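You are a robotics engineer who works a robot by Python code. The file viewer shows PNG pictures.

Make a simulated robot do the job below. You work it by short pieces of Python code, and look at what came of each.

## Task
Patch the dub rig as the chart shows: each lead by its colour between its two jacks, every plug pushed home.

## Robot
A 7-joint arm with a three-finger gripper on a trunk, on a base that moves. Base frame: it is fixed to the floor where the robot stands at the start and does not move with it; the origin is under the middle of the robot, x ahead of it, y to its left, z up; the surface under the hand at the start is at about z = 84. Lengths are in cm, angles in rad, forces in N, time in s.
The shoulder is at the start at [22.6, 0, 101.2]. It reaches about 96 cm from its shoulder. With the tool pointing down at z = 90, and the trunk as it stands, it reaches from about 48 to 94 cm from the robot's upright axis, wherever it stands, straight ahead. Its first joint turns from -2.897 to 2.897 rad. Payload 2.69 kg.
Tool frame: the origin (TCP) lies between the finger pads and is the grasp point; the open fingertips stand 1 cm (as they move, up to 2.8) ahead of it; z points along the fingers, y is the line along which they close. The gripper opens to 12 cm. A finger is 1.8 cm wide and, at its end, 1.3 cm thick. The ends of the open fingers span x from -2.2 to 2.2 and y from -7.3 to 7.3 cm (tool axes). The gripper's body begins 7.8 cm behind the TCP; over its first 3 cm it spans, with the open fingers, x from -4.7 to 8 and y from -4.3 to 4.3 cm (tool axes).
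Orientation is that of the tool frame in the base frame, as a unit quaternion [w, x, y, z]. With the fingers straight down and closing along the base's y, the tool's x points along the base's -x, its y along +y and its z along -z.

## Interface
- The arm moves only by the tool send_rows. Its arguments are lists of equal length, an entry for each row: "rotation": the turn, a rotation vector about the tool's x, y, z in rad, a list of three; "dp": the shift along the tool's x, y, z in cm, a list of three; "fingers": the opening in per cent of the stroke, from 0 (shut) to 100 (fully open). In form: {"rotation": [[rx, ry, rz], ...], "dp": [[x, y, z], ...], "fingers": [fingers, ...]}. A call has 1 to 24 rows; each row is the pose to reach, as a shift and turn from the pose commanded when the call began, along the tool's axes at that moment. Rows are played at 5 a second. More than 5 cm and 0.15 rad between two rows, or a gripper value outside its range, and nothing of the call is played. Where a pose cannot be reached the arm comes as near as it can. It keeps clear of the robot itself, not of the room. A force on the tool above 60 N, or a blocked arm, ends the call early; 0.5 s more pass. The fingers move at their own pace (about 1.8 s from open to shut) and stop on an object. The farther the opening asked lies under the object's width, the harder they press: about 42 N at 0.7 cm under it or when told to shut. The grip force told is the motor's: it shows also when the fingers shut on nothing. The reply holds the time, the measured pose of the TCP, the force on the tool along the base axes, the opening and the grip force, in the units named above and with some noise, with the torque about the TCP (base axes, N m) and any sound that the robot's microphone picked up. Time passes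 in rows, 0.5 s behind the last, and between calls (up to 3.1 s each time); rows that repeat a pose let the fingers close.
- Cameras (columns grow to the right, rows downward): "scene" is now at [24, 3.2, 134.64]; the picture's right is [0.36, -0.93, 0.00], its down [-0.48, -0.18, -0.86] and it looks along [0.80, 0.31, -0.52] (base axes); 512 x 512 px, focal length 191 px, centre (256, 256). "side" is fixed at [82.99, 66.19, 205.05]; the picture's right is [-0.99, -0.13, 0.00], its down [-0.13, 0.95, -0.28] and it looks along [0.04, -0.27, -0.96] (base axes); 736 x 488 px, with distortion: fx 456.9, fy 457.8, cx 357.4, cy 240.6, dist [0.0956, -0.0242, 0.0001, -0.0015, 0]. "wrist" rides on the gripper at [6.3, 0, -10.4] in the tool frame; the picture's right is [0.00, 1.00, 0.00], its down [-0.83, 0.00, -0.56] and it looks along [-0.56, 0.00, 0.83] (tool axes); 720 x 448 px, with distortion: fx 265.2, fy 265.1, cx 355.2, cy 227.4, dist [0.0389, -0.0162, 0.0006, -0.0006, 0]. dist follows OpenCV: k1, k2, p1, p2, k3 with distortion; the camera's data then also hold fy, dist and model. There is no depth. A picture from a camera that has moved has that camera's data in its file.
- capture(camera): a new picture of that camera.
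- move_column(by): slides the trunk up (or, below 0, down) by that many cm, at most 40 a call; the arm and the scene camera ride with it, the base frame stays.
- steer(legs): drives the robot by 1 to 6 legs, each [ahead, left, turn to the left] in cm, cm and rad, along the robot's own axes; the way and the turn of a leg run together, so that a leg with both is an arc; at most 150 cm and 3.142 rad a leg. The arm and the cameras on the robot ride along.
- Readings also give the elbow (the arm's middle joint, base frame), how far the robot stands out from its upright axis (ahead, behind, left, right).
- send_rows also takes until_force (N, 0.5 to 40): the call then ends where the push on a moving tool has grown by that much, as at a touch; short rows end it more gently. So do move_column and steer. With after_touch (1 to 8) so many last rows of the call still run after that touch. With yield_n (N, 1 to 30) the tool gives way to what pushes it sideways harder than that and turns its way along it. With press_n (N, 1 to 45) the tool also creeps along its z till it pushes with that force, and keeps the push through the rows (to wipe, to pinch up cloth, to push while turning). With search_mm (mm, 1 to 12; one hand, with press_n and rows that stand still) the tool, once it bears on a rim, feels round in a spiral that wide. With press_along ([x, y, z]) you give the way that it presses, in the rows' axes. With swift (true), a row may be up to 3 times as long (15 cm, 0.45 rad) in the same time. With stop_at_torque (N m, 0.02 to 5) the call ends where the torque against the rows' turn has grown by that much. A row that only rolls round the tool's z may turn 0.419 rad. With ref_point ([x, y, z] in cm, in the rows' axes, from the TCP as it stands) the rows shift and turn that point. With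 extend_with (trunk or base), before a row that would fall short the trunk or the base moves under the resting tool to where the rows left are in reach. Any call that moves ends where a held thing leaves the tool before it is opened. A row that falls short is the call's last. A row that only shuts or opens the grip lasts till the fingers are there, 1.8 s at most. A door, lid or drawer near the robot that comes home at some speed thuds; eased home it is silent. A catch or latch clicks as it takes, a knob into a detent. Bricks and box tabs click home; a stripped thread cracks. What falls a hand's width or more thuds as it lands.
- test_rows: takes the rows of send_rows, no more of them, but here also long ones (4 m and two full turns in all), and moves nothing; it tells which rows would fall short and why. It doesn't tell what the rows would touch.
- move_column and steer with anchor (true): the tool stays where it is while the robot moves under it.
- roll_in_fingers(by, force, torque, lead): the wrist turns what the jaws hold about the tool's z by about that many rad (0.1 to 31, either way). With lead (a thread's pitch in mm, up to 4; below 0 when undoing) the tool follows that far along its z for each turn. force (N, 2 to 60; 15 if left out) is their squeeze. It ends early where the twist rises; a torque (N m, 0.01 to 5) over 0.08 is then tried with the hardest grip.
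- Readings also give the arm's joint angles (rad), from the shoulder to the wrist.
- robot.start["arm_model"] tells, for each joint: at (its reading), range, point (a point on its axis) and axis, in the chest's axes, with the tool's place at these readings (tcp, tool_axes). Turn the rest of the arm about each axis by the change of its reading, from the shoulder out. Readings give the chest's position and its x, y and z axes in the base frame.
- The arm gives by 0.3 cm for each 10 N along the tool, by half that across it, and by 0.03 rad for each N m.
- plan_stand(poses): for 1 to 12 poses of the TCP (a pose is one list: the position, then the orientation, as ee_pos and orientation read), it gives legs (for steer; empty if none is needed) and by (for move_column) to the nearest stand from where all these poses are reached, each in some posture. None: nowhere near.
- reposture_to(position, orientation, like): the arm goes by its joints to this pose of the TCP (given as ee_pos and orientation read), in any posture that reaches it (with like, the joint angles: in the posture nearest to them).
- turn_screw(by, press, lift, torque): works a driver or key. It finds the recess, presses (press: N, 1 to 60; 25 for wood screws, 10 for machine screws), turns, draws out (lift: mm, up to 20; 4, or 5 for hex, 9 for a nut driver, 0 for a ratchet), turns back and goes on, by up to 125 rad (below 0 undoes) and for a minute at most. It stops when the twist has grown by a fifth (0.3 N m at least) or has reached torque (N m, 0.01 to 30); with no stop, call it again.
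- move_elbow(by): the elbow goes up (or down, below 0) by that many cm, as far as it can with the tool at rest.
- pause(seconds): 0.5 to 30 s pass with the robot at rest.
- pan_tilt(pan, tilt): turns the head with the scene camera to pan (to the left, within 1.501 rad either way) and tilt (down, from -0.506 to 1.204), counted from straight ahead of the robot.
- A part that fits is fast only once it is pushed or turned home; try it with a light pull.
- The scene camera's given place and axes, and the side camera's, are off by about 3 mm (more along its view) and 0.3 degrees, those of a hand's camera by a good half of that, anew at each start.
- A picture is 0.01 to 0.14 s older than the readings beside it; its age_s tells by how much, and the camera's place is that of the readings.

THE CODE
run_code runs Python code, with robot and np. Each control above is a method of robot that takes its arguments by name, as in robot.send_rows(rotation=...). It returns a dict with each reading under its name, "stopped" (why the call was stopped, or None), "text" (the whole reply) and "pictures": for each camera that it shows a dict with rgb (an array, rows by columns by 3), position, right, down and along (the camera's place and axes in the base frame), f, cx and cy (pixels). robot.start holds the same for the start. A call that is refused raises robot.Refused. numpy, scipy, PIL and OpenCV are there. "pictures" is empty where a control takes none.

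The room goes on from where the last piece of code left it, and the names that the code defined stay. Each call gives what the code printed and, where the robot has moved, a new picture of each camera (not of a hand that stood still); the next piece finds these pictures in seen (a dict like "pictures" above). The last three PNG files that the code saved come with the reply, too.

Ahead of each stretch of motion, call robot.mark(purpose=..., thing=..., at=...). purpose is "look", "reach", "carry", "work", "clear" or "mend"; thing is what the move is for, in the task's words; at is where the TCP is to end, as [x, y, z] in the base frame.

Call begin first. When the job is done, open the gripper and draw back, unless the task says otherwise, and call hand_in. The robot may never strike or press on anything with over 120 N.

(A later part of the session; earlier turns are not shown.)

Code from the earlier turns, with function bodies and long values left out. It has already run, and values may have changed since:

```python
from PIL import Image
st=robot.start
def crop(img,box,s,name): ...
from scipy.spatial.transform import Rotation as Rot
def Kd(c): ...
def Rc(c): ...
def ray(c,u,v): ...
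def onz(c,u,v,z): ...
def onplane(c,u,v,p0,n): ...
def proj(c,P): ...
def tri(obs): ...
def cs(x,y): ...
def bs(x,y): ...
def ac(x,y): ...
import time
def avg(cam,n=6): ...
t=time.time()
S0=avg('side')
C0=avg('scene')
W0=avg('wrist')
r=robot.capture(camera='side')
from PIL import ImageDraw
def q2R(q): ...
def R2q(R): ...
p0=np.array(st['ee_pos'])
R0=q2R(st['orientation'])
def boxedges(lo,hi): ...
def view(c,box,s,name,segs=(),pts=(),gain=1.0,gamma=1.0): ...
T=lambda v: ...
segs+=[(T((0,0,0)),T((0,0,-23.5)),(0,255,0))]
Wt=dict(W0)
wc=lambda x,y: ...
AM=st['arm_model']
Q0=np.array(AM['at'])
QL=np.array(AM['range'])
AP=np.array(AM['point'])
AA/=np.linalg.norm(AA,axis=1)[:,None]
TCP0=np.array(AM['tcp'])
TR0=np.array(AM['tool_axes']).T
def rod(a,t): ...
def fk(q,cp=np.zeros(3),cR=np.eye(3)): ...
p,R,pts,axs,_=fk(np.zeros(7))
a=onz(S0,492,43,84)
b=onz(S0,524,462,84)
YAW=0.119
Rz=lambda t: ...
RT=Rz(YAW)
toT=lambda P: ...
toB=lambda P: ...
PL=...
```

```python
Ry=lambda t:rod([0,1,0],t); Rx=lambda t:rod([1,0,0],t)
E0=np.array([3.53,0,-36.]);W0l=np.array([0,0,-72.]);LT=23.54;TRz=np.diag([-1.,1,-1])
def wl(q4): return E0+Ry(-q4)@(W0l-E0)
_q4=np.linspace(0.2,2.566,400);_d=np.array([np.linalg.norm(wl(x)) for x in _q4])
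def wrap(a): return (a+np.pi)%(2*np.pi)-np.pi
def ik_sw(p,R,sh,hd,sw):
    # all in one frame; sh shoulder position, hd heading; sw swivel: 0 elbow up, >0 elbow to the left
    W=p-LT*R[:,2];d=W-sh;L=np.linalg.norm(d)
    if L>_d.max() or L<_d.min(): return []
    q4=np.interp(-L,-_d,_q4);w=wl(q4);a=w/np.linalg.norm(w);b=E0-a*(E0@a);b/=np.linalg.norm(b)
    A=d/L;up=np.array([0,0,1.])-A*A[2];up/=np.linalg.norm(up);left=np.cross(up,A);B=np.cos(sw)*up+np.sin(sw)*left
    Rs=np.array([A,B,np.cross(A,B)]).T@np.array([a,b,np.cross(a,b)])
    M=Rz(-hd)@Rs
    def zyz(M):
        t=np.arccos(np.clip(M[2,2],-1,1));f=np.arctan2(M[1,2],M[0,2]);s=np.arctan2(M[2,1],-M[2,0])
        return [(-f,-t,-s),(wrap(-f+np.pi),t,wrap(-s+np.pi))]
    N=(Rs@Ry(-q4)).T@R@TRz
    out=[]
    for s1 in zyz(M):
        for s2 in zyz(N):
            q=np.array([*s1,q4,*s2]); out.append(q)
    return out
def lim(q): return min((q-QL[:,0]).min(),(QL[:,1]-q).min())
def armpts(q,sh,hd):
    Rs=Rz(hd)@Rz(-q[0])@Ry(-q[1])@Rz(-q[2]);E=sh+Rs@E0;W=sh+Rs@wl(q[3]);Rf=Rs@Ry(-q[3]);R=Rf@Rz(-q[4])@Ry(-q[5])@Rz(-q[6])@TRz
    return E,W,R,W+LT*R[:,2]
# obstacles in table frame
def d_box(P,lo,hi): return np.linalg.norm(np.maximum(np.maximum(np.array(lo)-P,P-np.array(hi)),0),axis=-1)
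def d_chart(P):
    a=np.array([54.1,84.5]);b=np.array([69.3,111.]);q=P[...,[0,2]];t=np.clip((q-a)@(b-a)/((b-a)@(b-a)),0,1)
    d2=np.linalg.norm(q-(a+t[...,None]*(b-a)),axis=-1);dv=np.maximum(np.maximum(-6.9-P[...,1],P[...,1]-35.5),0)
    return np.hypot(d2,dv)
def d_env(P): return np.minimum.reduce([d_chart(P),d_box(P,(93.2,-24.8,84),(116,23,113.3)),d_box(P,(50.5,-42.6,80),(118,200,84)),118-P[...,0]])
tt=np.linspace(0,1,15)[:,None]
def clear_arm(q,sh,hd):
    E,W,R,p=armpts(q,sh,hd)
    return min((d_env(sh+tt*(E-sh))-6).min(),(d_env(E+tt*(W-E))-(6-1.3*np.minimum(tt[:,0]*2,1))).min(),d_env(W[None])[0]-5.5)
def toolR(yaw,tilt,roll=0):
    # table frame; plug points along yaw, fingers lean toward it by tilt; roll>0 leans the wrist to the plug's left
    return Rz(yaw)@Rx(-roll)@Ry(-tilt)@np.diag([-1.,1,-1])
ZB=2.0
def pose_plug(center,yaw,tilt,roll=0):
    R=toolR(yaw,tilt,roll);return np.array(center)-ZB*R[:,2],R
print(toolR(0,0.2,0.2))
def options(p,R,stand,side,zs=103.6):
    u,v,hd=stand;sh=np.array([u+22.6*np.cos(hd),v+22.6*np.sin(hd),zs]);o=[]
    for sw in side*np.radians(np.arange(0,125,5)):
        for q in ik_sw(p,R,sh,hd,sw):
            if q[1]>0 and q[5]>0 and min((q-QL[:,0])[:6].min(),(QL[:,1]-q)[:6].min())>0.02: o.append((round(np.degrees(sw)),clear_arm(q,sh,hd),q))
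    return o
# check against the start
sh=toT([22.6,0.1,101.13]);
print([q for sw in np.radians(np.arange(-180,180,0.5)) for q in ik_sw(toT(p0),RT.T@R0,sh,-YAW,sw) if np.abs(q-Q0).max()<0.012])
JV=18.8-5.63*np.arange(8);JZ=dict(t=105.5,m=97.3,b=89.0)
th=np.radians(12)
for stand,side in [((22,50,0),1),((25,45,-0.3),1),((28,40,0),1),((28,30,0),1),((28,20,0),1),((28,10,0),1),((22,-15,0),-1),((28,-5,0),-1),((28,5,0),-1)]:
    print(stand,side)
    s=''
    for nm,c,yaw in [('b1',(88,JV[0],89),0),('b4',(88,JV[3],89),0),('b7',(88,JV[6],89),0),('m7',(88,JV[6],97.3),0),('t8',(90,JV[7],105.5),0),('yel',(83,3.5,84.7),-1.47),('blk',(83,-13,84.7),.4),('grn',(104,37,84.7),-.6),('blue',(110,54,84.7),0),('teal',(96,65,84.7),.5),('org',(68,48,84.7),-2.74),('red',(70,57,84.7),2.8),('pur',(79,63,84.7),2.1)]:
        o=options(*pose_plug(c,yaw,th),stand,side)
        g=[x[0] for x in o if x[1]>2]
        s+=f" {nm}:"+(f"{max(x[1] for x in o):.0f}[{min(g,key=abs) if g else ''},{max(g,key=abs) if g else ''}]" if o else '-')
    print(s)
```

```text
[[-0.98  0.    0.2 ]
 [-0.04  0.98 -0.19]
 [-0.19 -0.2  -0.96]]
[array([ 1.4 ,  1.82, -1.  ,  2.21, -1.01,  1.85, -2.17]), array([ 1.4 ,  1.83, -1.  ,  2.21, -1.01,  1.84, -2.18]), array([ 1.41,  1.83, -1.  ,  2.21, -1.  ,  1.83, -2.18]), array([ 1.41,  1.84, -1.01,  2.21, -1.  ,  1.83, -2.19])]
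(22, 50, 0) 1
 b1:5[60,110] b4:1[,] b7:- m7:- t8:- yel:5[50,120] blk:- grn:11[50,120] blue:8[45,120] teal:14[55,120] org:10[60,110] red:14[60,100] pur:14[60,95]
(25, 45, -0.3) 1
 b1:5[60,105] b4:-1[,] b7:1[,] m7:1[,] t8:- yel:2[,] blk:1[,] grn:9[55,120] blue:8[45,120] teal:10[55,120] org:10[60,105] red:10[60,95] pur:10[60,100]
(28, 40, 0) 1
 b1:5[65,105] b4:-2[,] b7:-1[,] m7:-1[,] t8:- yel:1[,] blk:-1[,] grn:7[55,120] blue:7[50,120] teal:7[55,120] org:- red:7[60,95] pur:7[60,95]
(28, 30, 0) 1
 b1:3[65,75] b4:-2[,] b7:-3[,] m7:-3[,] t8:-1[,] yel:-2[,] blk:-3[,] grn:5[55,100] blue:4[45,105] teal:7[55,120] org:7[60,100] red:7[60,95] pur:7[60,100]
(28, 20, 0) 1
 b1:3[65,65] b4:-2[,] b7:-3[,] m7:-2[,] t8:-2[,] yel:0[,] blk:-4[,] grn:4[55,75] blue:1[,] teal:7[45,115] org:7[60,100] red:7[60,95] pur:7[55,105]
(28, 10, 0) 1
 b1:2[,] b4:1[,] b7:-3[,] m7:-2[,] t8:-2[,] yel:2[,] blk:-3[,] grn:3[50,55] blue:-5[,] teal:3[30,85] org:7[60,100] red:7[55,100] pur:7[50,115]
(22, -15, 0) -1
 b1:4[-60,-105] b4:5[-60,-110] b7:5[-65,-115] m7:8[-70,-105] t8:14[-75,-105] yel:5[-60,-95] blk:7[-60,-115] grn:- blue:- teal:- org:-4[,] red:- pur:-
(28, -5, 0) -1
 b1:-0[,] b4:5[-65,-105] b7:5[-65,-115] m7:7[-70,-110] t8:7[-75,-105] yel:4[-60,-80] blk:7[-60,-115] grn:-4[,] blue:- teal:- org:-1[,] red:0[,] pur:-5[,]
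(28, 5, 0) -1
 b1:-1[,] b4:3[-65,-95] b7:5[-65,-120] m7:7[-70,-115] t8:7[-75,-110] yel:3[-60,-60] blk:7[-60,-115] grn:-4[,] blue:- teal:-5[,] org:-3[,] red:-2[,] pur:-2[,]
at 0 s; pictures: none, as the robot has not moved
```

```python
def d_env2(P): return np.minimum.reduce([d_chart(P),d_box(P,(93.2,-24.8,84),(116,23,113.3))+2,d_box(P,(50.5,-42.6,80),(118,200,84))+3,118-P[...,0]+3])
def best(p,R,shuv,side,zs=103.6):
    sh=np.array([*shuv,zs]);W=p-LT*R[:,2];d=W-sh;L=np.linalg.norm(d)
    if L>70 or L<_d.min()+1: return -9,0
    q4=np.interp(-L,-_d,_q4);w=wl(q4);a=w/L;ea=E0@a;eb=np.linalg.norm(E0-a*ea)
    A=d/L;up=np.array([0,0,1.])-A*A[2];up/=np.linalg.norm(up);left=np.cross(up,A)
    sw=side*np.radians(np.arange(0,125,5))[:,None];B=np.cos(sw)*up+np.sin(sw)*left
    E=sh+ea*A+eb*B
    ang=np.arctan2(eb,ea)-np.arctan2(3.53,36);ax=np.cos(ang)*A+np.sin(ang)*B
    f=(W-E)/36.2
    ok=(ax[:,2]<np.sin(2.13-np.pi/2))&(f@R[:,2]>np.cos(1.95))
    if not ok.any(): return -9,0
    E=E[ok];t=tt[None]
    c=np.minimum((d_env2(sh+t*(E[:,None]-sh))-6).min(1),(d_env2(E[:,None]+t*(W-E[:,None]))-(6-1.3*np.minimum(tt[:,0]*2,1))).min(1))
    return c.max(),(c>1.5).sum()*5
def table(side,targets,us,vs):
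    print('side',side,'rows u, cols v',list(vs))
    for u in us:
        s=f'{u:3d} '
        for v in vs:
            r=[best(*t,(u,v),side) for t in targets]; s+=f'{min(x[0] for x in r):4.0f}/{min(x[1] for x in r):<3d}'
        print(s)
def ins(col,row,roll=0): return [pose_plug((u,JV[col-1],JZ[row]),0,th,np.radians(roll)) for u in (85.5,90.5)]
pile=[pose_plug(c,y,th) for c,y in [((104,37,84.7),-.6),((110,54,84.7),0),((96,65,84.7),.5),((68,48,84.7),-2.74),((70,57,84.7),2.8),((79,63,84.7),2.1),((89,32,84.7),-2.1),((82,44,84.7),-2)]]
us=range(25,65,5)
for nm,tg in [('pile',pile),('b4',ins(4,'b',0)),('b4 r15',ins(4,'b',15)),('b7 r15',ins(7,'b',15))]:
    print(nm);table(1,tg,us,range(-50,91,10))
for nm,tg in [('pile',pile),('b1',ins(1,'b',0)),('b7',ins(7,'b',0))]:
    print(nm);table(-1,tg,us,range(-50,91,10))
```

```text
pile
side 1 rows u, cols v [-50, -40, -30, -20, -10, 0, 10, 20, 30, 40, 50, 60, 70, 80, 90]
 25   -9/0    -9/0    -9/0    -9/0    -9/0    -9/0    -9/0    -9/0    -9/0    -9/0    -9/0    -9/0    -9/0    -9/0    -9/0  
 30   -9/0    -9/0    -9/0    -9/0    -9/0    -9/0    -9/0    -9/0    -9/0    -9/0    -9/0    -9/0    -9/0    -9/0    -9/0  
 35   -9/0    -9/0    -9/0    -9/0    -9/0    -9/0    -9/0    -9/0    -9/0    -9/0    -9/0    -9/0    -9/0    -9/0    -9/0  
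 40   -9/0    -9/0    -9/0    -9/0    -9/0    -9/0    -9/0    -9/0     5/45   10/40   10/40   10/45   10/45   -9/0    -9/0  
 45   -9/0    -9/0    -9/0    -9/0    -9/0    -9/0    -9/0    -0/0     6/40   10/40   10/40   10/40   10/40   10/45   -9/0  
 50   -9/0    -9/0    -9/0    -9/0    -9/0    -9/0    -9/0     1/0     4/40   -9/0    -9/0    -9/0    10/40   10/40   -9/0  
 55   -9/0    -9/0    -9/0    -9/0    -9/0    -9/0    -3/0    -0/0    -9/0    -9/0    -9/0    -9/0    -9/0    10/40   10/50 
 60   -9/0    -9/0    -9/0    -9/0    -9/0    -9/0    -3/0    -2/0    -9/0    -9/0    -9/0    -9/0    -9/0    10/45   10/45 
b4
side 1 rows u, cols v [-50, -40, -30, -20, -10, 0, 10, 20, 30, 40, 50, 60, 70, 80, 90]
 25   -9/0    -9/0     1/0     1/0     1/0     1/0     2/10    2/10    2/25   -9/0    -9/0    -9/0    -9/0    -9/0    -9/0  
 30   -9/0    -9/0     2/5     1/0     1/0     1/0     2/5     3/10    3/15    2/30   -9/0    -9/0    -9/0    -9/0    -9/0  
 35   -9/0     2/10    1/0     1/0     1/0     1/0     2/5     3/15    4/15    4/20   -9/0    -9/0    -9/0    -9/0    -9/0  
 40    2/20    2/5     1/0     1/0     1/0     2/5     3/10    4/10    4/10    4/10    3/45   -9/0    -9/0    -9/0    -9/0  
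 45    3/30    1/0     1/0     1/0     1/0     2/5     3/5     1/0     1/0     1/0     5/20   -9/0    -9/0    -9/0    -9/0  
 50    2/10    1/0     1/0     0/0     1/0     2/5     1/0    -2/0    -2/0    -1/0     2/30    2/15   -9/0    -9/0    -9/0  
 55    2/5     1/0     1/0     1/0     1/0    -9/0    -1/0    -4/0    -5/0    -3/0     3/60    5/125  -9/0    -9/0    -9/0  
 60    2/5     1/0     0/0     1/0    -9/0    -9/0    -9/0    -5/0    -5/0    -2/0     4/25    5/90   -9/0    -9/0    -9/0  
b4 r15
side 1 rows u, cols v [-50, -40, -30, -20, -10, 0, 10, 20, 30, 40, 50, 60, 70, 80, 90]
 25   -9/0    -9/0    -9/0     1/0     1/0     1/0     1/0     1/0     2/5     1/0    -9/0    -9/0    -9/0    -9/0    -9/0  
 30   -9/0    -9/0     1/0     1/0     1/0     1/0     1/0     1/0     2/10    2/20   -0/0    -9/0    -9/0    -9/0    -9/0  
 35   -9/0    -9/0     1/0     0/0     0/0     1/0     1/0     2/5     3/10    3/20    3/30   -9/0    -9/0    -9/0    -9/0  
 40   -9/0     3/25    1/0     0/0     0/0     1/0     2/5     3/10    4/10    4/25    4/70    1/0    -9/0    -9/0    -9/0  
 45   -9/0     1/0     1/0     0/0     0/0     0/0     1/0     3/5     1/0     3/15    5/75    5/115  -9/0    -9/0    -9/0  
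 50    3/25    1/0     0/0     0/0    -0/0     1/0     2/5    -0/0    -2/0     1/0     5/70    5/90   -9/0    -9/0    -9/0  
 55    4/35    1/0     0/0    -0/0     0/0    -9/0    -9/0    -3/0    -4/0    -0/0     5/70    5/85    5/125  -9/0    -9/0  
 60    3/20    1/0     0/0    -0/0    -1/0    -9/0    -9/0    -9/0    -5/0    -1/0     5/25    5/80    5/125  -9/0    -9/0  
b7 r15
side 1 rows u, cols v [-50, -40, -30, -20, -10, 0, 10, 20, 30, 40, 50, 60, 70, 80, 90]
 25   -9/0     4/40    1/0     1/0     1/0     1/0     2/5     2/10   -9/0    -9/0    -9/0    -9/0    -9/0    -9/0    -9/0  
 30    5/55    2/10    0/0     0/0     1/0     1/0     2/10    2/15    1/0    -9/0    -9/0    -9/0    -9/0    -9/0    -9/0  
 35    4/30    1/0     0/0     0/0     1/0     1/0     3/10    3/15    3/25   -9/0    -9/0    -9/0    -9/0    -9/0    -9/0  
 40    3/20    1/0     0/0     1/0     1/0     2/10    3/10    4/10    5/15    3/40   -9/0    -9/0    -9/0    -9/0    -9/0  
 45    2/10    1/0     0/0     0/0     1/0     2/5     1/0     0/0     2/5     4/10   -9/0    -9/0    -9/0    -9/0    -9/0  
 50    2/10    0/0    -0/0     0/0     1/0     1/0    -2/0    -2/0    -2/0    -0/0     2/5    -9/0    -9/0    -9/0    -9/0  
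 55    2/10    1/0    -0/0     0/0    -9/0    -2/0    -4/0    -5/0    -5/0    -4/0     1/0    -9/0    -9/0    -9/0    -9/0  
 60    2/10    0/0    -0/0    -9/0    -9/0    -9/0    -5/0    -5/0    -5/0    -4/0     1/0    -9/0    -9/0    -9/0    -9/0  
pile
side -1 rows u, cols v [-50, -40, -30, -20, -10, 0, 10, 20, 30, 40, 50, 60, 70, 80, 90]
 25   -9/0    -9/0    -9/0    -9/0    -9/0    -9/0    -9/0    -9/0    -9/0    -9/0    -9/0    -9/0    -9/0    -9/0    -9/0  
 30   -9/0    -9/0    -9/0    -9/0    -9/0    -9/0    -9/0    -9/0    -9/0    -9/0    -9/0    -9/0    -9/0    -9/0    -9/0  
 35   -9/0    -9/0    -9/0    -9/0    -9/0    -9/0    -9/0    -9/0    -9/0    -9/0    -9/0    -9/0    -9/0    -9/0    -9/0  
 40   -9/0    -9/0    -9/0    -9/0    -9/0    -9/0    -9/0    -9/0    -1/0    -0/0     1/0     3/5     7/40   -9/0    -9/0  
 45   -9/0    -9/0    -9/0    -9/0    -9/0    -9/0    -9/0    -2/0     0/0    -0/0     0/0     3/5     5/20   10/40   -9/0  
 50   -9/0    -9/0    -9/0    -9/0    -9/0    -9/0    -9/0    -3/0    -2/0    -9/0    -9/0    -9/0     3/10    9/40   -9/0  
 55   -9/0    -9/0    -9/0    -9/0    -9/0    -9/0    -4/0    -5/0    -9/0    -9/0    -9/0    -9/0    -9/0     8/40   10/40 
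 60   -9/0    -9/0    -9/0    -9/0    -9/0    -9/0    -5/0    -5/0    -9/0    -9/0    -9/0    -9/0    -9/0     7/40   10/40 
b1
side -1 rows u, cols v [-50, -40, -30, -20, -10, 0, 10, 20, 30, 40, 50, 60, 70, 80, 90]
 25   -9/0    -9/0    -9/0    -9/0     2/25    2/10    2/10    1/0     1/0     1/0     1/0    -9/0    -9/0    -9/0    -9/0  
 30   -9/0    -9/0    -9/0     2/25    3/20    3/15    2/5     2/5     1/0     1/0     1/0     1/0    -9/0    -9/0    -9/0  
 35   -9/0    -9/0    -9/0     4/25    4/15    3/15    2/5     1/0     1/0     1/0     1/0     2/5    -9/0    -9/0    -9/0  
 40   -9/0    -9/0     3/55    5/75    5/40    4/10    3/10    2/5     1/0     1/0     1/0     1/0     1/0    -9/0    -9/0  
 45   -9/0    -9/0     5/85    5/60    3/30    2/5     3/5     2/5     1/0     1/0     1/0     1/0     3/20   -9/0    -9/0  
 50   -9/0     4/125   5/70    5/55    2/5    -1/0     1/0     2/5     1/0     1/0     1/0     1/0     2/10   -9/0    -9/0  
 55   -9/0     5/125   5/35    5/15   -0/0    -4/0    -2/0    -9/0     1/0     1/0     0/0     1/0     2/5     4/35   -9/0  
 60   -9/0     5/95    5/20    4/10   -2/0    -5/0    -9/0    -9/0    -9/0     0/0     0/0     1/0     2/5     5/45   -9/0  
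b7
side -1 rows u, cols v [-50, -40, -30, -20, -10, 0, 10, 20, 30, 40, 50, 60, 70, 80, 90]
 25   -9/0     5/95    5/80    5/75    5/75    5/80    4/95   -9/0    -9/0    -9/0    -9/0    -9/0    -9/0    -9/0    -9/0  
 30    5/95    5/80    5/70    5/70    5/70    5/70    5/80    3/60   -9/0    -9/0    -9/0    -9/0    -9/0    -9/0    -9/0  
 35    5/75    5/65    5/60    5/60    5/60    5/65    5/70    4/80    2/20   -9/0    -9/0    -9/0    -9/0    -9/0    -9/0  
 40    5/65    5/55    5/55    5/55    5/60    5/65    5/65    4/75    2/20   -9/0    -9/0    -9/0    -9/0    -9/0    -9/0  
 45    5/55    5/50    5/45    5/50    5/50    5/55    5/65    4/70    2/20    2/15   -9/0    -9/0    -9/0    -9/0    -9/0  
 50    5/50    5/40    5/45    5/45    5/50    5/55    5/60    4/65    2/15    4/30   -9/0    -9/0    -9/0    -9/0    -9/0  
 55    5/45    5/40    5/40   -9/0    -9/0     3/45    3/50    3/60    2/10    2/10   -9/0    -9/0    -9/0    -9/0    -9/0  
 60    4/45    5/35   -9/0    -9/0    -9/0    -9/0    -2/0    -2/0    -2/0    -0/0    -9/0    -9/0    -9/0    -9/0    -9/0
at 0 s; pictures: none, as the robot has not moved
```

```python
from scipy.spatial.transform import Slerp
from scipy.interpolate import CubicSpline, PchipInterpolator
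LOG=[];G={}
def camT(c):
    c=dict(c)
    for k in ('position','right','down','along'): c[k]=toT(c[k])
    return c
def upd(r,cmd=None,quiet=False):
    G['r']=r;G['p']=toT(r['ee_pos']);G['R']=RT.T@q2R(r['orientation']);G['q']=np.array(r['joint angles']);G['w']=r['width']
    cp=np.array(r['chest position']);cx=np.array(r['chest axes'][0]);G['sh']=toT(cp+10*cx);b=r['robot x, y, heading'];G['hd']=b[2]-YAW;G['base']=toT([b[0],b[1],0])[:2]
    G['F']=toT(r['wrist_force']);G['M']=toT(r['ft_torque'])
    if cmd is None or r['stopped']: G['pc'],G['Rc']=G['p'].copy(),G['R'].copy()
    else: G['pc'],G['Rc']=cmd
    LOG.append({k:(v.copy() if hasattr(v,'copy') else v) for k,v in G.items() if k!='r'}|{'t':r['time_s']})
    if not quiet: status()
def angs(R):
    # yaw, tilt, roll (deg) of toolR
    M=R@np.diag([-1.,1,-1]);y,rr,t=Rot.from_matrix(M).as_euler('ZXY');return np.degrees([y,-t,-rr])
def swivel():
    E,W,_,_=armpts(G['q'],G['sh'],G['hd']);A=W-G['sh'];A/=np.linalg.norm(A);up=np.array([0,0,1.])-A*A[2];up/=np.linalg.norm(up);e=E-G['sh']
    return np.degrees(np.arctan2(e@np.cross(up,A),e@up)),E,W
def status():
    r=G['r'];sw,E,W=swivel()
    print(f"t={r['time_s']} stop={r['stopped']} p={G['p']} ang={angs(G['R'])} err={G['p']-G['pc']} w={r['width']} gf={r['grasp_force']} F={G['F']} M={G['M']}")
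    print(f"   q={G['q']} sw={sw:.0f} E={E} W={W} sh={G['sh']} hd={G['hd']:.3f} clr={clear_arm(G['q'],G['sh'],G['hd']):.1f}")
    ex={k:v for k,v in r.items() if k not in ('stopped','text','time_s','ee_pos','orientation','wrist_force','ft_torque','width','grasp_force','joint angles','elbow','trunk travel left (down, up)','robot x, y, heading','stands out','chest position','chest axes','head pan, tilt','pictures')}
    if ex: print('   ',ex)
def mark(purpose,thing,at): robot.mark(purpose=purpose,thing=thing,at=[round(float(x),1) for x in toB(at)])
def mkrows(poses,fing):
    pc,Rc_=G['pc'],G['Rc']
    return dict(rotation=[Rot.from_matrix(Rc_.T@R).as_rotvec().tolist() for p,R in poses],dp=[(Rc_.T@(p-pc)).tolist() for p,R in poses],fingers=[float(np.clip(f,0,100)) for f in fing])
def play(poses,fing,quiet=False,**kw):
    if np.isscalar(fing): fing=[fing]*len(poses)
    for i in range(0,len(poses),24):
        ps=poses[i:i+24];r=robot.send_rows(**mkrows(ps,fing[i:i+24]),**kw);G['f']=fing[i:i+24][-1]
        upd(r,None if any(k in kw for k in('press_n','yield_n')) else (ps[-1][0].copy(),ps[-1][1].copy()),quiet)
        if r['stopped']: break
    return r
def path(wps,step=3.0,rstep=0.12,nmin=2,start=None):
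    # wps: list of (p,(yaw,tilt,roll) in deg); smooth, eased at both ends
    s0=start or (G['pc'],angs(G['Rc']))
    X=np.array([np.r_[s0[0],s0[1]]]+[np.r_[p,a] for p,a in wps],float)
    d=np.maximum(np.linalg.norm(np.diff(X[:,:3],axis=0),axis=1)/step,np.radians(np.linalg.norm(np.diff(X[:,3:],axis=0),axis=1))/rstep)+1e-6
    s=np.r_[0,np.cumsum(d)];f=PchipInterpolator(s,X)
    ss=np.linspace(0,s[-1],400);Y=f(ss)
    c=np.r_[0,np.cumsum(np.maximum(np.linalg.norm(np.diff(Y[:,:3],axis=0),axis=1)/step,np.radians(np.linalg.norm(np.diff(Y[:,3:],axis=0),axis=1))/rstep)+1e-9)]
    n=max(nmin,int(np.ceil(c[-1]+1.5)));v=np.minimum(1,np.minimum(np.arange(1,n+1),np.arange(n,0,-1))/2.4);k=np.cumsum(v)/v.sum()*c[-1]
    Z=f(np.interp(k,c,ss))
    return [(z[:3],toolR(*np.radians(z[3:]))) for z in Z]
def drive(u,v,hd=0.0,**kw):
    d=Rz(-G['hd'])[:2,:2]@(np.array([u,v])-G['base']);th_=hd-G['hd']
    if abs(th_)>1e-3:
        A=np.array([[np.sin(th_),-(1-np.cos(th_))],[1-np.cos(th_),np.sin(th_)]])/th_;d=np.linalg.solve(A,d)
    r=robot.steer(legs=[[float(d[0]),float(d[1]),float(th_)]],**kw);upd(r);return r
def pic(cam,n=3):
    c=camT(avg(cam,n))
    if cam=='wrist': c['tp'],c['tR']=G['p'].copy(),G['R'].copy()
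    return c
upd(st);G['f']=100
ST=camT(S0)
print(angs(toolR(.3,.2,.1)))
mark('reach','black lead',(65.3,-21.8,100))
r=drive(12,-15,0);print(r['text'])
```

```text
t=0.0 stop=None p=[ 52.12 -13.12  99.98] ang=[-6.82 -0.   -0.11] err=[0. 0. 0.] w=12.0 gf=0.0 F=[ 0.01  0.1  -0.5 ] M=[-0.   -0.01 -0.01]
   q=[ 1.4   1.83 -1.    2.21 -1.01  1.84 -2.18] sw=-90 E=[ 27.33 -36.72 112.22] W=[ 52.25 -13.05 123.52] sh=[ 22.45  -2.63 101.13] hd=-0.117 clr=16.5
    {'arm_model': {'at': [1.39853, 1.83155, -1.00514, 2.20767, -1.0074, 1.83678, -2.17887], 'range': [[-2.86234, 2.86234], [-1.15192, 2.16421], [-2.56563, 2.56563], [0.03491, 2.56563], [-2.86234, 2.86234], [-2.00713, 2.00713], [-3.00197, 3.00197]], 'point': [[10.0, 0.0, 10.0], [10.0, 0.0, 0.0], [11.79, -10.28, 2.78], [18.82, -33.28, 11.11], [27.33, -26.26, 15.96], [40.82, -6.88, 22.39], [40.82, -6.88, 15.39]], 'axis': [[0.0, 0.0, -1.0], [-0.9852, -0.1715, 0.0], [0.1657, -0.9519, 0.2579], [-0.5653, 0.1226, 0.8157], [0.5511, 0.7919, 0.263], [-0.8208, 0.5713, 0.0], [0.0, 0.0, -1.0]], 'slides': [False, False, False, False, False, False, False], 'tcp': [40.82, -6.88, -1.15], 'tool_axes': [[-1.0, -0.0001, 0.0], [-0.0001, 1.0, 0.0], [0.0, 0.0, -1.0]]}}
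[17.19 11.46  5.73]
t=2.0 stop=None p=[ 65.2  -22.05  99.93] ang=[-0.28 -0.   -0.  ] err=[0. 0. 0.] w=12.0 gf=0.1 F=[0.06 0.5  0.4 ] M=[-0.01 -0.05  0.03]
   q=[ 1.4   1.83 -1.    2.21 -1.01  1.84 -2.18] sw=-90 E=[ 43.   -48.27 112.36] W=[ 65.09 -21.94 123.66] sh=[ 34.3  -14.95 101.27] hd=-0.004 clr=14.6
time_s: 2.0
ee_pos: [67.36, -14.15, 99.93]
orientation: [0.0, -0.057, 0.998, 0.0]
wrist_force: [0.0, 0.5, 0.4]
ft_torque: [0.0, -0.05, 0.03]
width: 12.0
grasp_force: 0.1
joint angles: [1.398, 1.831, -1.005, 2.208, -1.007, 1.836, -2.178]
elbow: [48.79, -42.87, 112.09]
trunk travel left (down, up): [-58.9, 2.5]
robot x, y, heading: [13.37, -13.36, 0.115]
stands out: [58.5, 30.6, 30.6, 40.4]
chest position: [25.9, -11.92, 101.27]
chest axes: [[0.9934, 0.1145, -0.0002], [-0.1145, 0.9934, 0.0001], [0.0002, -0.0001, 1.0]]
head pan, tilt: [0.365, 0.545]
at 2 s; pictures: scene, wrist, side
```

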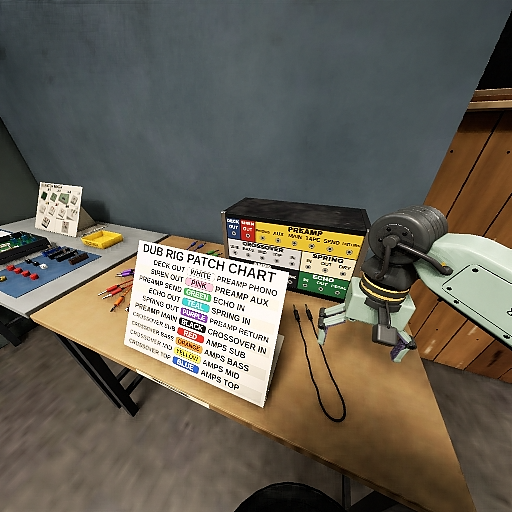

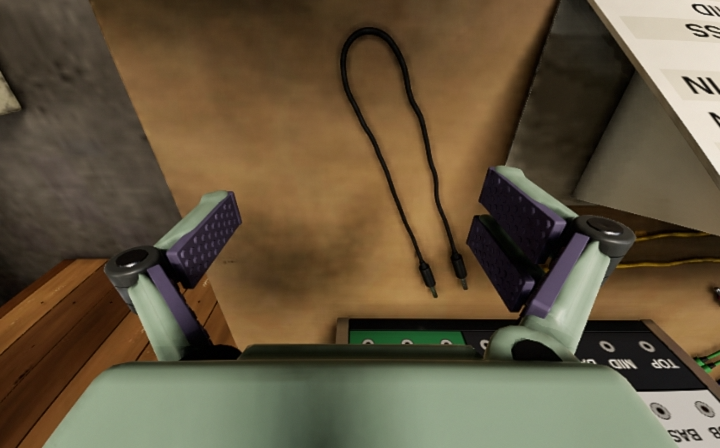

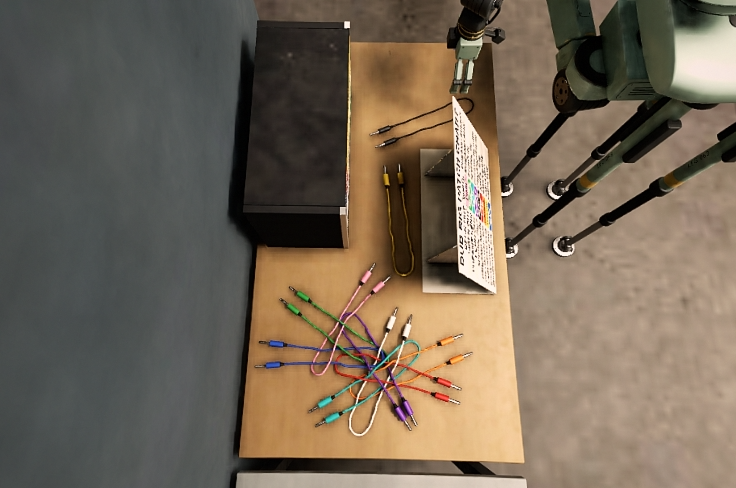

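```python
W1=pic('wrist',4);C1=pic('scene',4)
def wview(c,box,s,name,**kw):
    view(c,box,s,name,**kw); Image.open(name).rotate(180).save(name)
wview(W1,(320,230,720,448),3.2,'a.png',gamma=0.8)
view(C1,(210,190,380,330),7,'b.png')
```

```text
at 2 s; pictures: a.png, b.png
```

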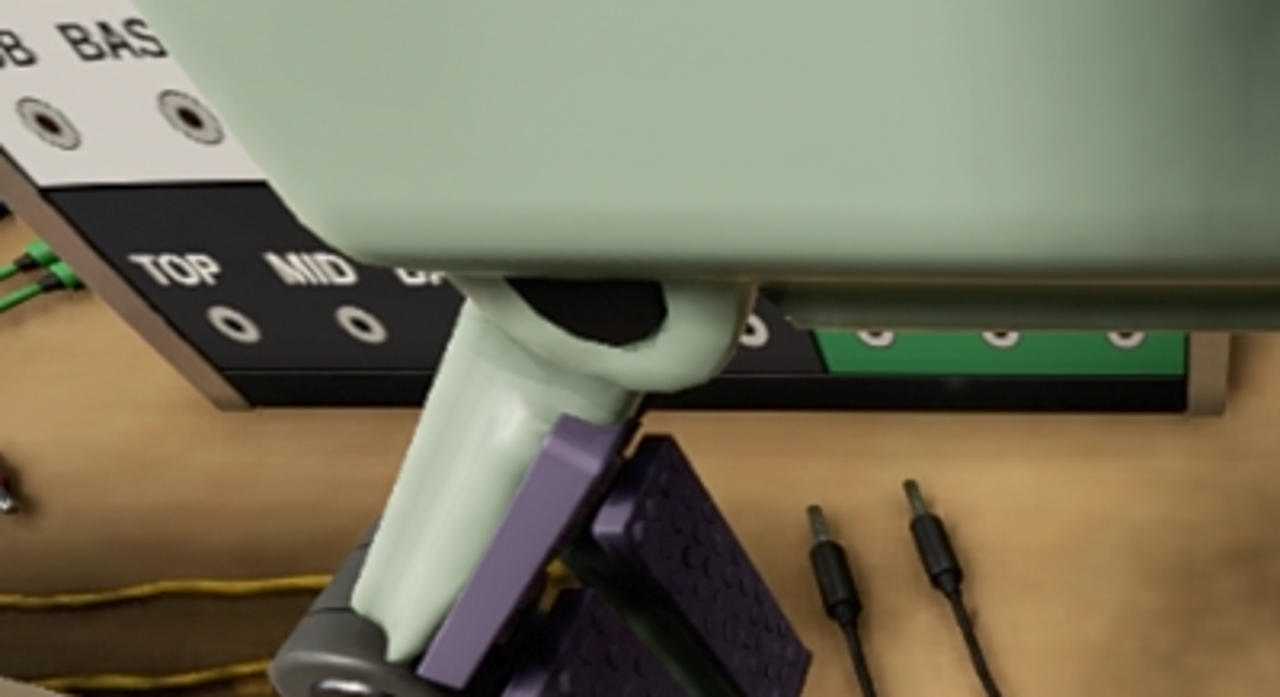

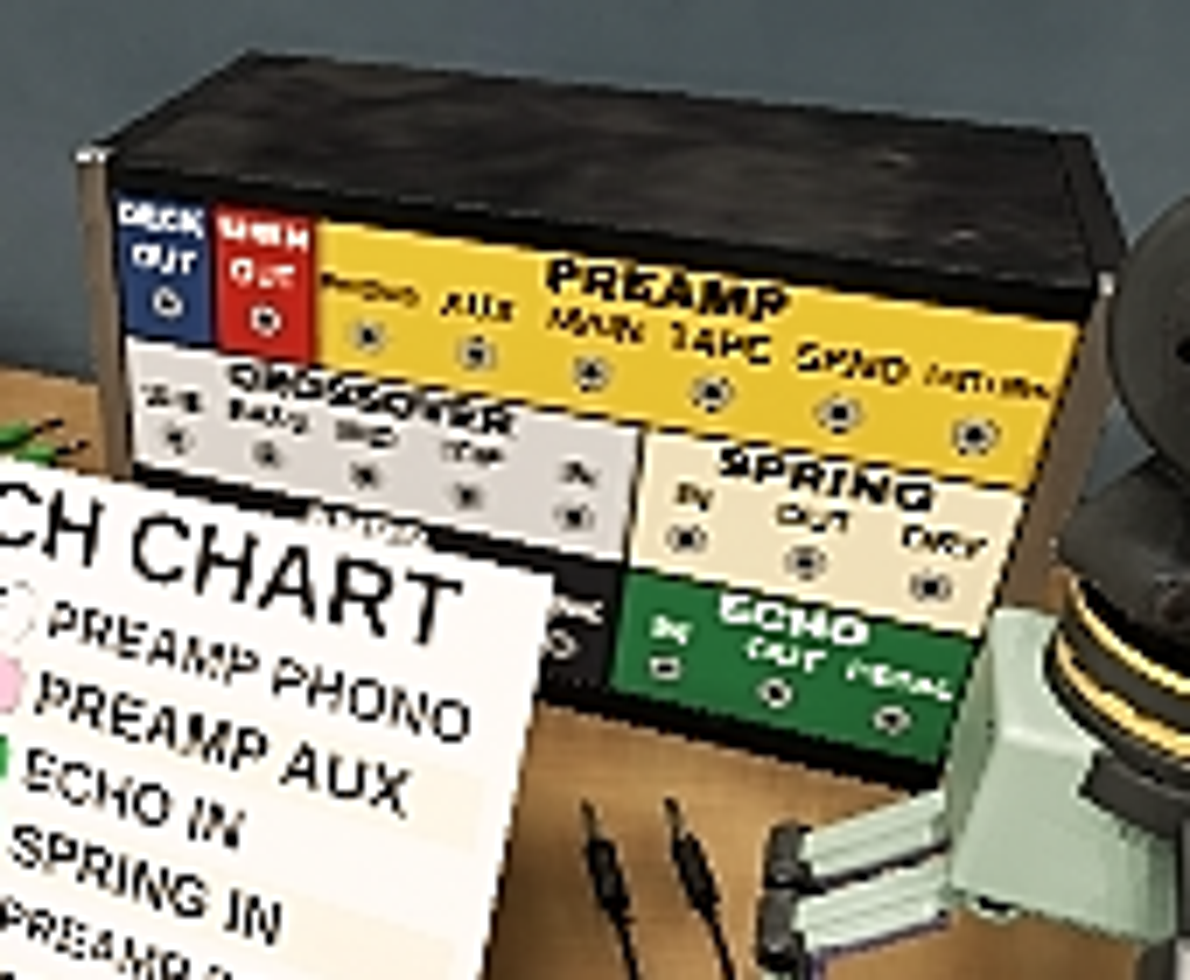

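```python
W0T=camT(W0)
view(W1,(400,235,490,310),12,'a.png',gamma=0.6)
view(W0T,(355,290,445,365),12,'b.png',gamma=0.6)
```

```text
at 2 s; pictures: a.png, b.png
```

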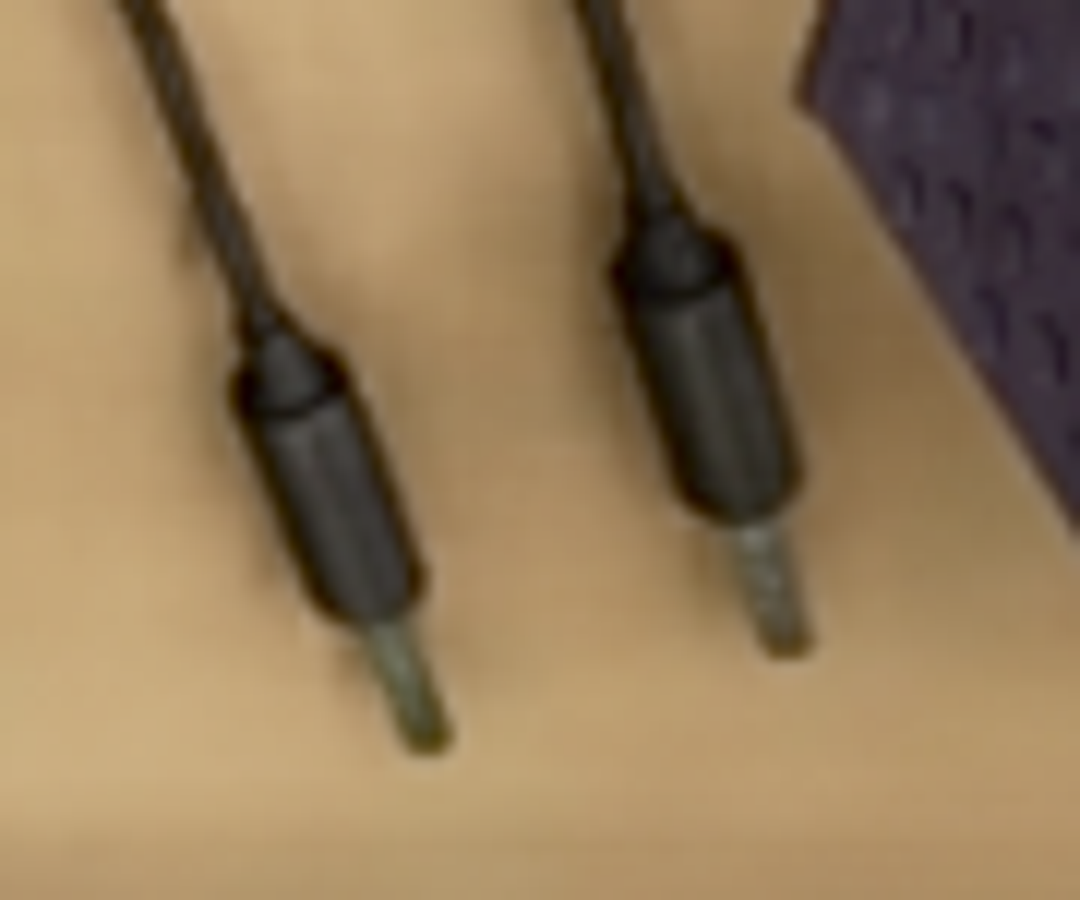

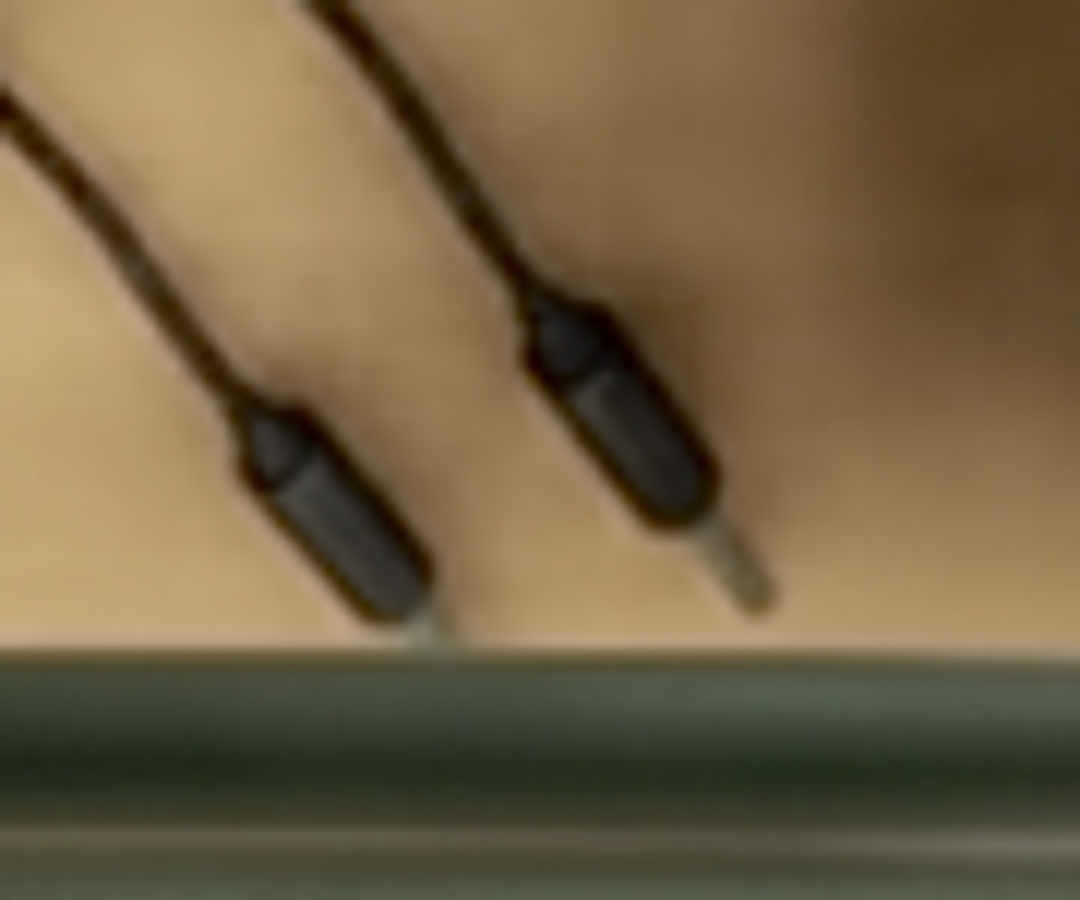

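```python
def px(box,s,x,y): return (box[0]+x/s-.5,box[1]+y/s-.5)
A=lambda x,y:px((400,235),12,x,y);B=lambda x,y:px((355,290),12,x,y)
print('tip2',tri([(W1,*A(786,640)),(W0T,*B(756,595))]))
print('rear2',tri([(W1,*A(672,255)),(W0T,*B(566,340))]))
print('rear1',tri([(W1,*A(288,378)),(W0T,*B(273,445))]))
print('front2',tri([(W1,*A(742,480)),(W0T,*B(680,488))]))
for z in (84.7,):
    for n,xy in dict(tip2=(786,640),front2=(742,480),rear2=(672,255),tip1=(428,735),rear1=(288,378)).items(): print(n,onz(W1,*A(*xy),z))
print('rig bottom',onz(W1,*px((320,230),3.2,1280-1222,697-413),84),onz(W1,*px((320,230),3.2,1280-222,697-409),84))
ctr=np.array([81.2,-9.2,84.7]);p,R=pose_plug(ctr+[0,0,7],np.radians(23),th)
ps=path([((74,-16.5,97),(12,7,0)),(p,(23,12,0))])
print(len(ps),p)
print(robot.test_rows(**mkrows(ps,[30]*len(ps)))['text'])
for pp,RR in ps[::2]+[pose_plug(ctr,np.radians(23),th)]:
    Wc=pp-LT*RR[:,2];print(pp,Wc,d_chart(Wc).round(1),d_chart(pp+RR@[8,1.5,-10]).round(1),d_chart(pp+RR@[2.2,8,-3]).round(1))
```

```text
tip2 (array([86.81, -6.68, 83.85]), [0.11, 0.11])
rear2 (array([80.99, -9.2 , 83.89]), [0.07, 0.07])
rear1 (array([ 82.71, -13.07,  83.92]), [0.09, 0.09])
front2 (array([84.28, -7.73, 83.86]), [0.08, 0.08])
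tip2 [86.04 -7.07 84.7 ]
front2 [83.57 -8.11 84.7 ]
rear2 [80.38 -9.53 84.7 ]
tip1 [ 87.64 -10.86  84.7 ]
rear1 [ 82.1  -13.27  84.7 ]
rig bottom [ 93.48 -24.77  84.  ] [93.38 22.77 84.  ]
9 [80.82 -9.36 93.66]
every row is in reach
[ 66.23 -21.54  99.64] [ 65.89 -21.55 123.18] 19.4 16.1 6.7
[ 70.57 -19.02  98.28] [ 68.8  -19.23 121.75] 16.4 12.7 5.4
[ 74.9  -15.75  96.63] [ 71.84 -16.48 119.96] 13.4 9.5 7.1
[ 78.71 -11.96  94.83] [ 74.66 -13.39 117.98] 10.9 7.8 10.4
[80.82 -9.36 93.66] [ 76.31 -11.27 116.68] 10.0 7.9 12.5
[80.82 -9.36 86.66] [ 76.31 -11.27 109.68] 8.4 10.8 15.9
at 2 s; pictures: scene, wrist, side
```

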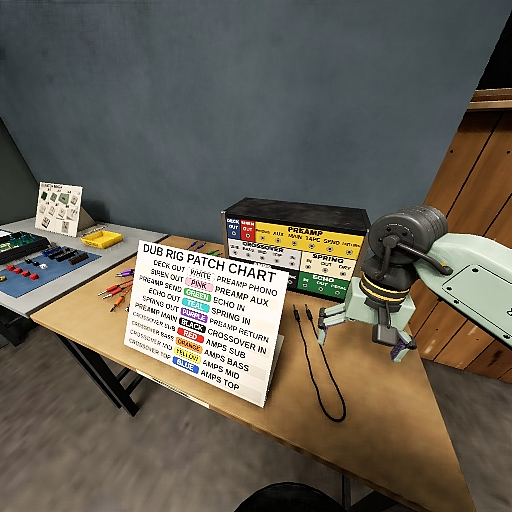

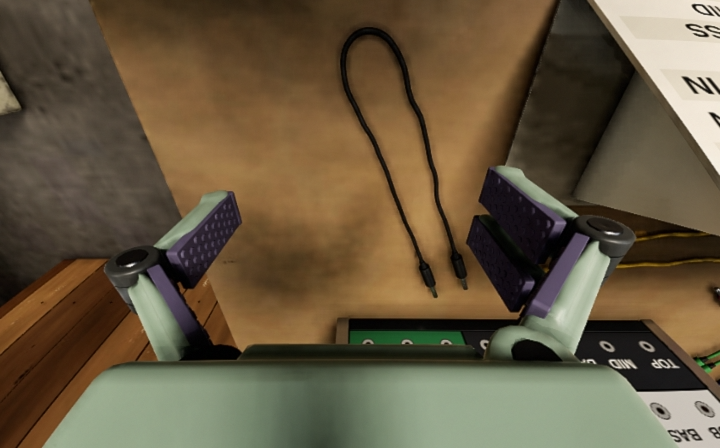

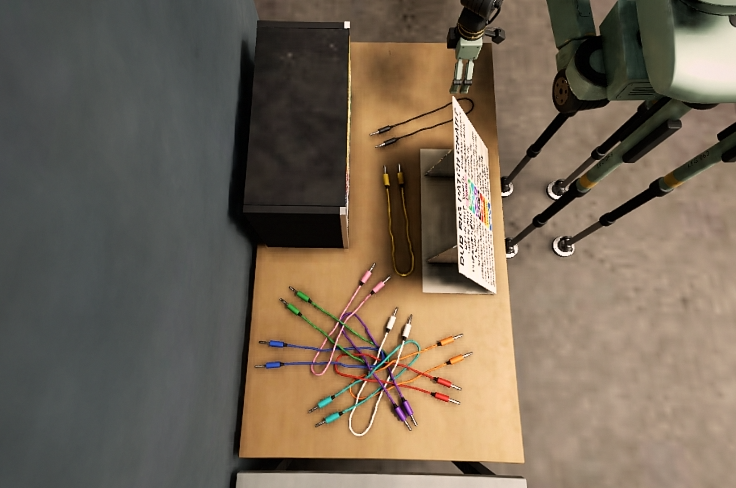

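```python
mark('reach','black lead, first plug',(81.3,-9.1,86.7))
p,R=pose_plug(np.array([81.4,-9.05,84.7+7]),np.radians(23),th)
ps=path([((74,-16.5,97),(12,7,0)),(p,(23,12,0))],step=2.6)
r=play(ps,np.linspace(90,27,len(ps)).tolist());print(r['text'])
W2=pic('wrist',4)
wview(W2,(0,0,720,448),2,'a.png',gamma=0.8)
```

```text
t=4.4 stop=None p=[80.98 -9.11 93.63] ang=[22.91 11.9  -0.05] err=[-0.04  0.1  -0.03] w=3.21 gf=0.0 F=[ 0.47 -0.26  0.  ] M=[-0.   -0.01  0.01]
   q=[ 0.94  1.79 -1.29  1.99 -1.38  1.57 -2.45] sw=-88 E=[ 57.66 -41.14 110.18] W=[ 76.48 -10.97 116.83] sh=[ 34.32 -14.98 101.27] hd=-0.004 clr=4.6
    {"joints allow a turn about the tool's z of": [5.585, -0.524]}
time_s: 4.4
ee_pos: [81.49, 0.57, 93.63]
orientation: [0.1, -0.255, 0.961, 0.027]
wrist_force: [0.5, -0.2, 0.0]
ft_torque: [0.0, -0.01, 0.01]
width: 3.21
grasp_force: 0.0
joint angles: [0.935, 1.794, -1.293, 1.99, -1.384, 1.567, -2.447]
elbow: [61.96, -34.15, 109.97]
joints allow a turn about the tool's z of: [5.585, -0.524]
trunk travel left (down, up): [-58.9, 2.5]
robot x, y, heading: [13.4, -13.39, 0.115]
stands out: [72.4, 30.6, 30.6, 32.5]
chest position: [25.92, -11.95, 101.27]
chest axes: [[0.9934, 0.1146, 0.0], [-0.1146, 0.9934, 0.0], [0.0, 0.0, 1.0]]
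head pan, tilt: [0.365, 0.545]
at 4 s; pictures: scene, wrist, side, a.png
```

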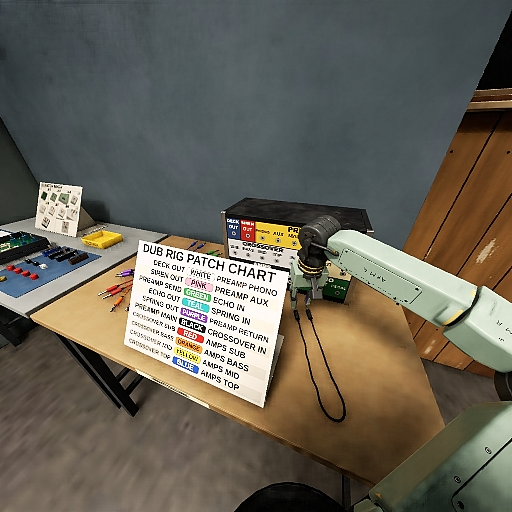

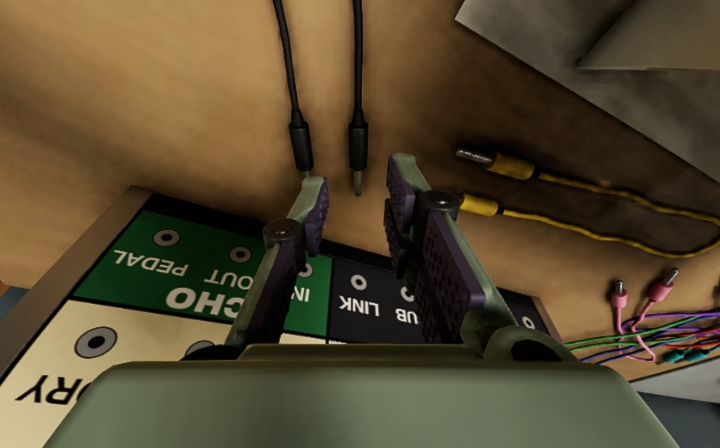

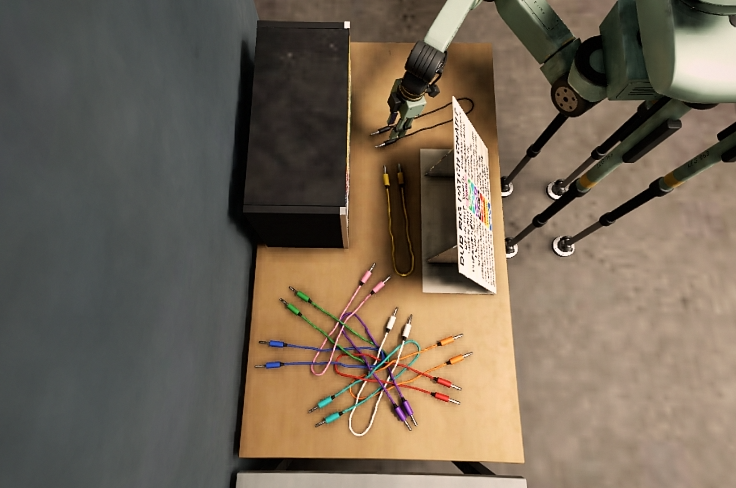

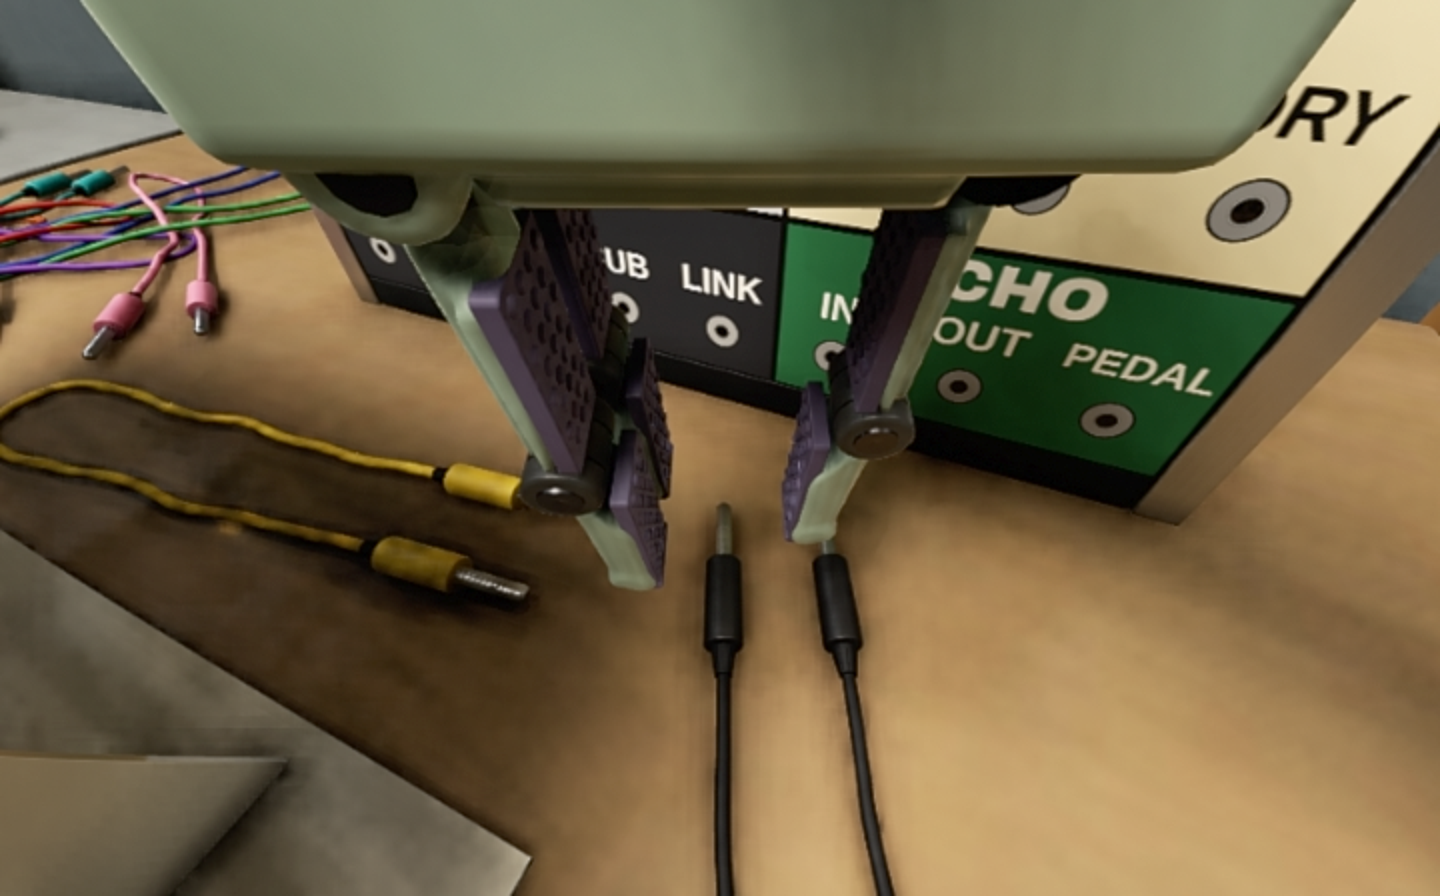

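```python
view(W2,(280,90,430,270),6.5,'a.png',gamma=0.6)
view(W2,(440,130,560,230),10,'b.png',gamma=0.6)
print(W2['tR'].T@(W2['position']-W2['tp']),W2['tR'].T@W2['along'],W2['tR'].T@W2['right'])
```

```text
[  6.24  -0.07 -10.38] [-0.56  0.    0.83] [0. 1. 0.]
at 4 s; pictures: a.png, b.png
```

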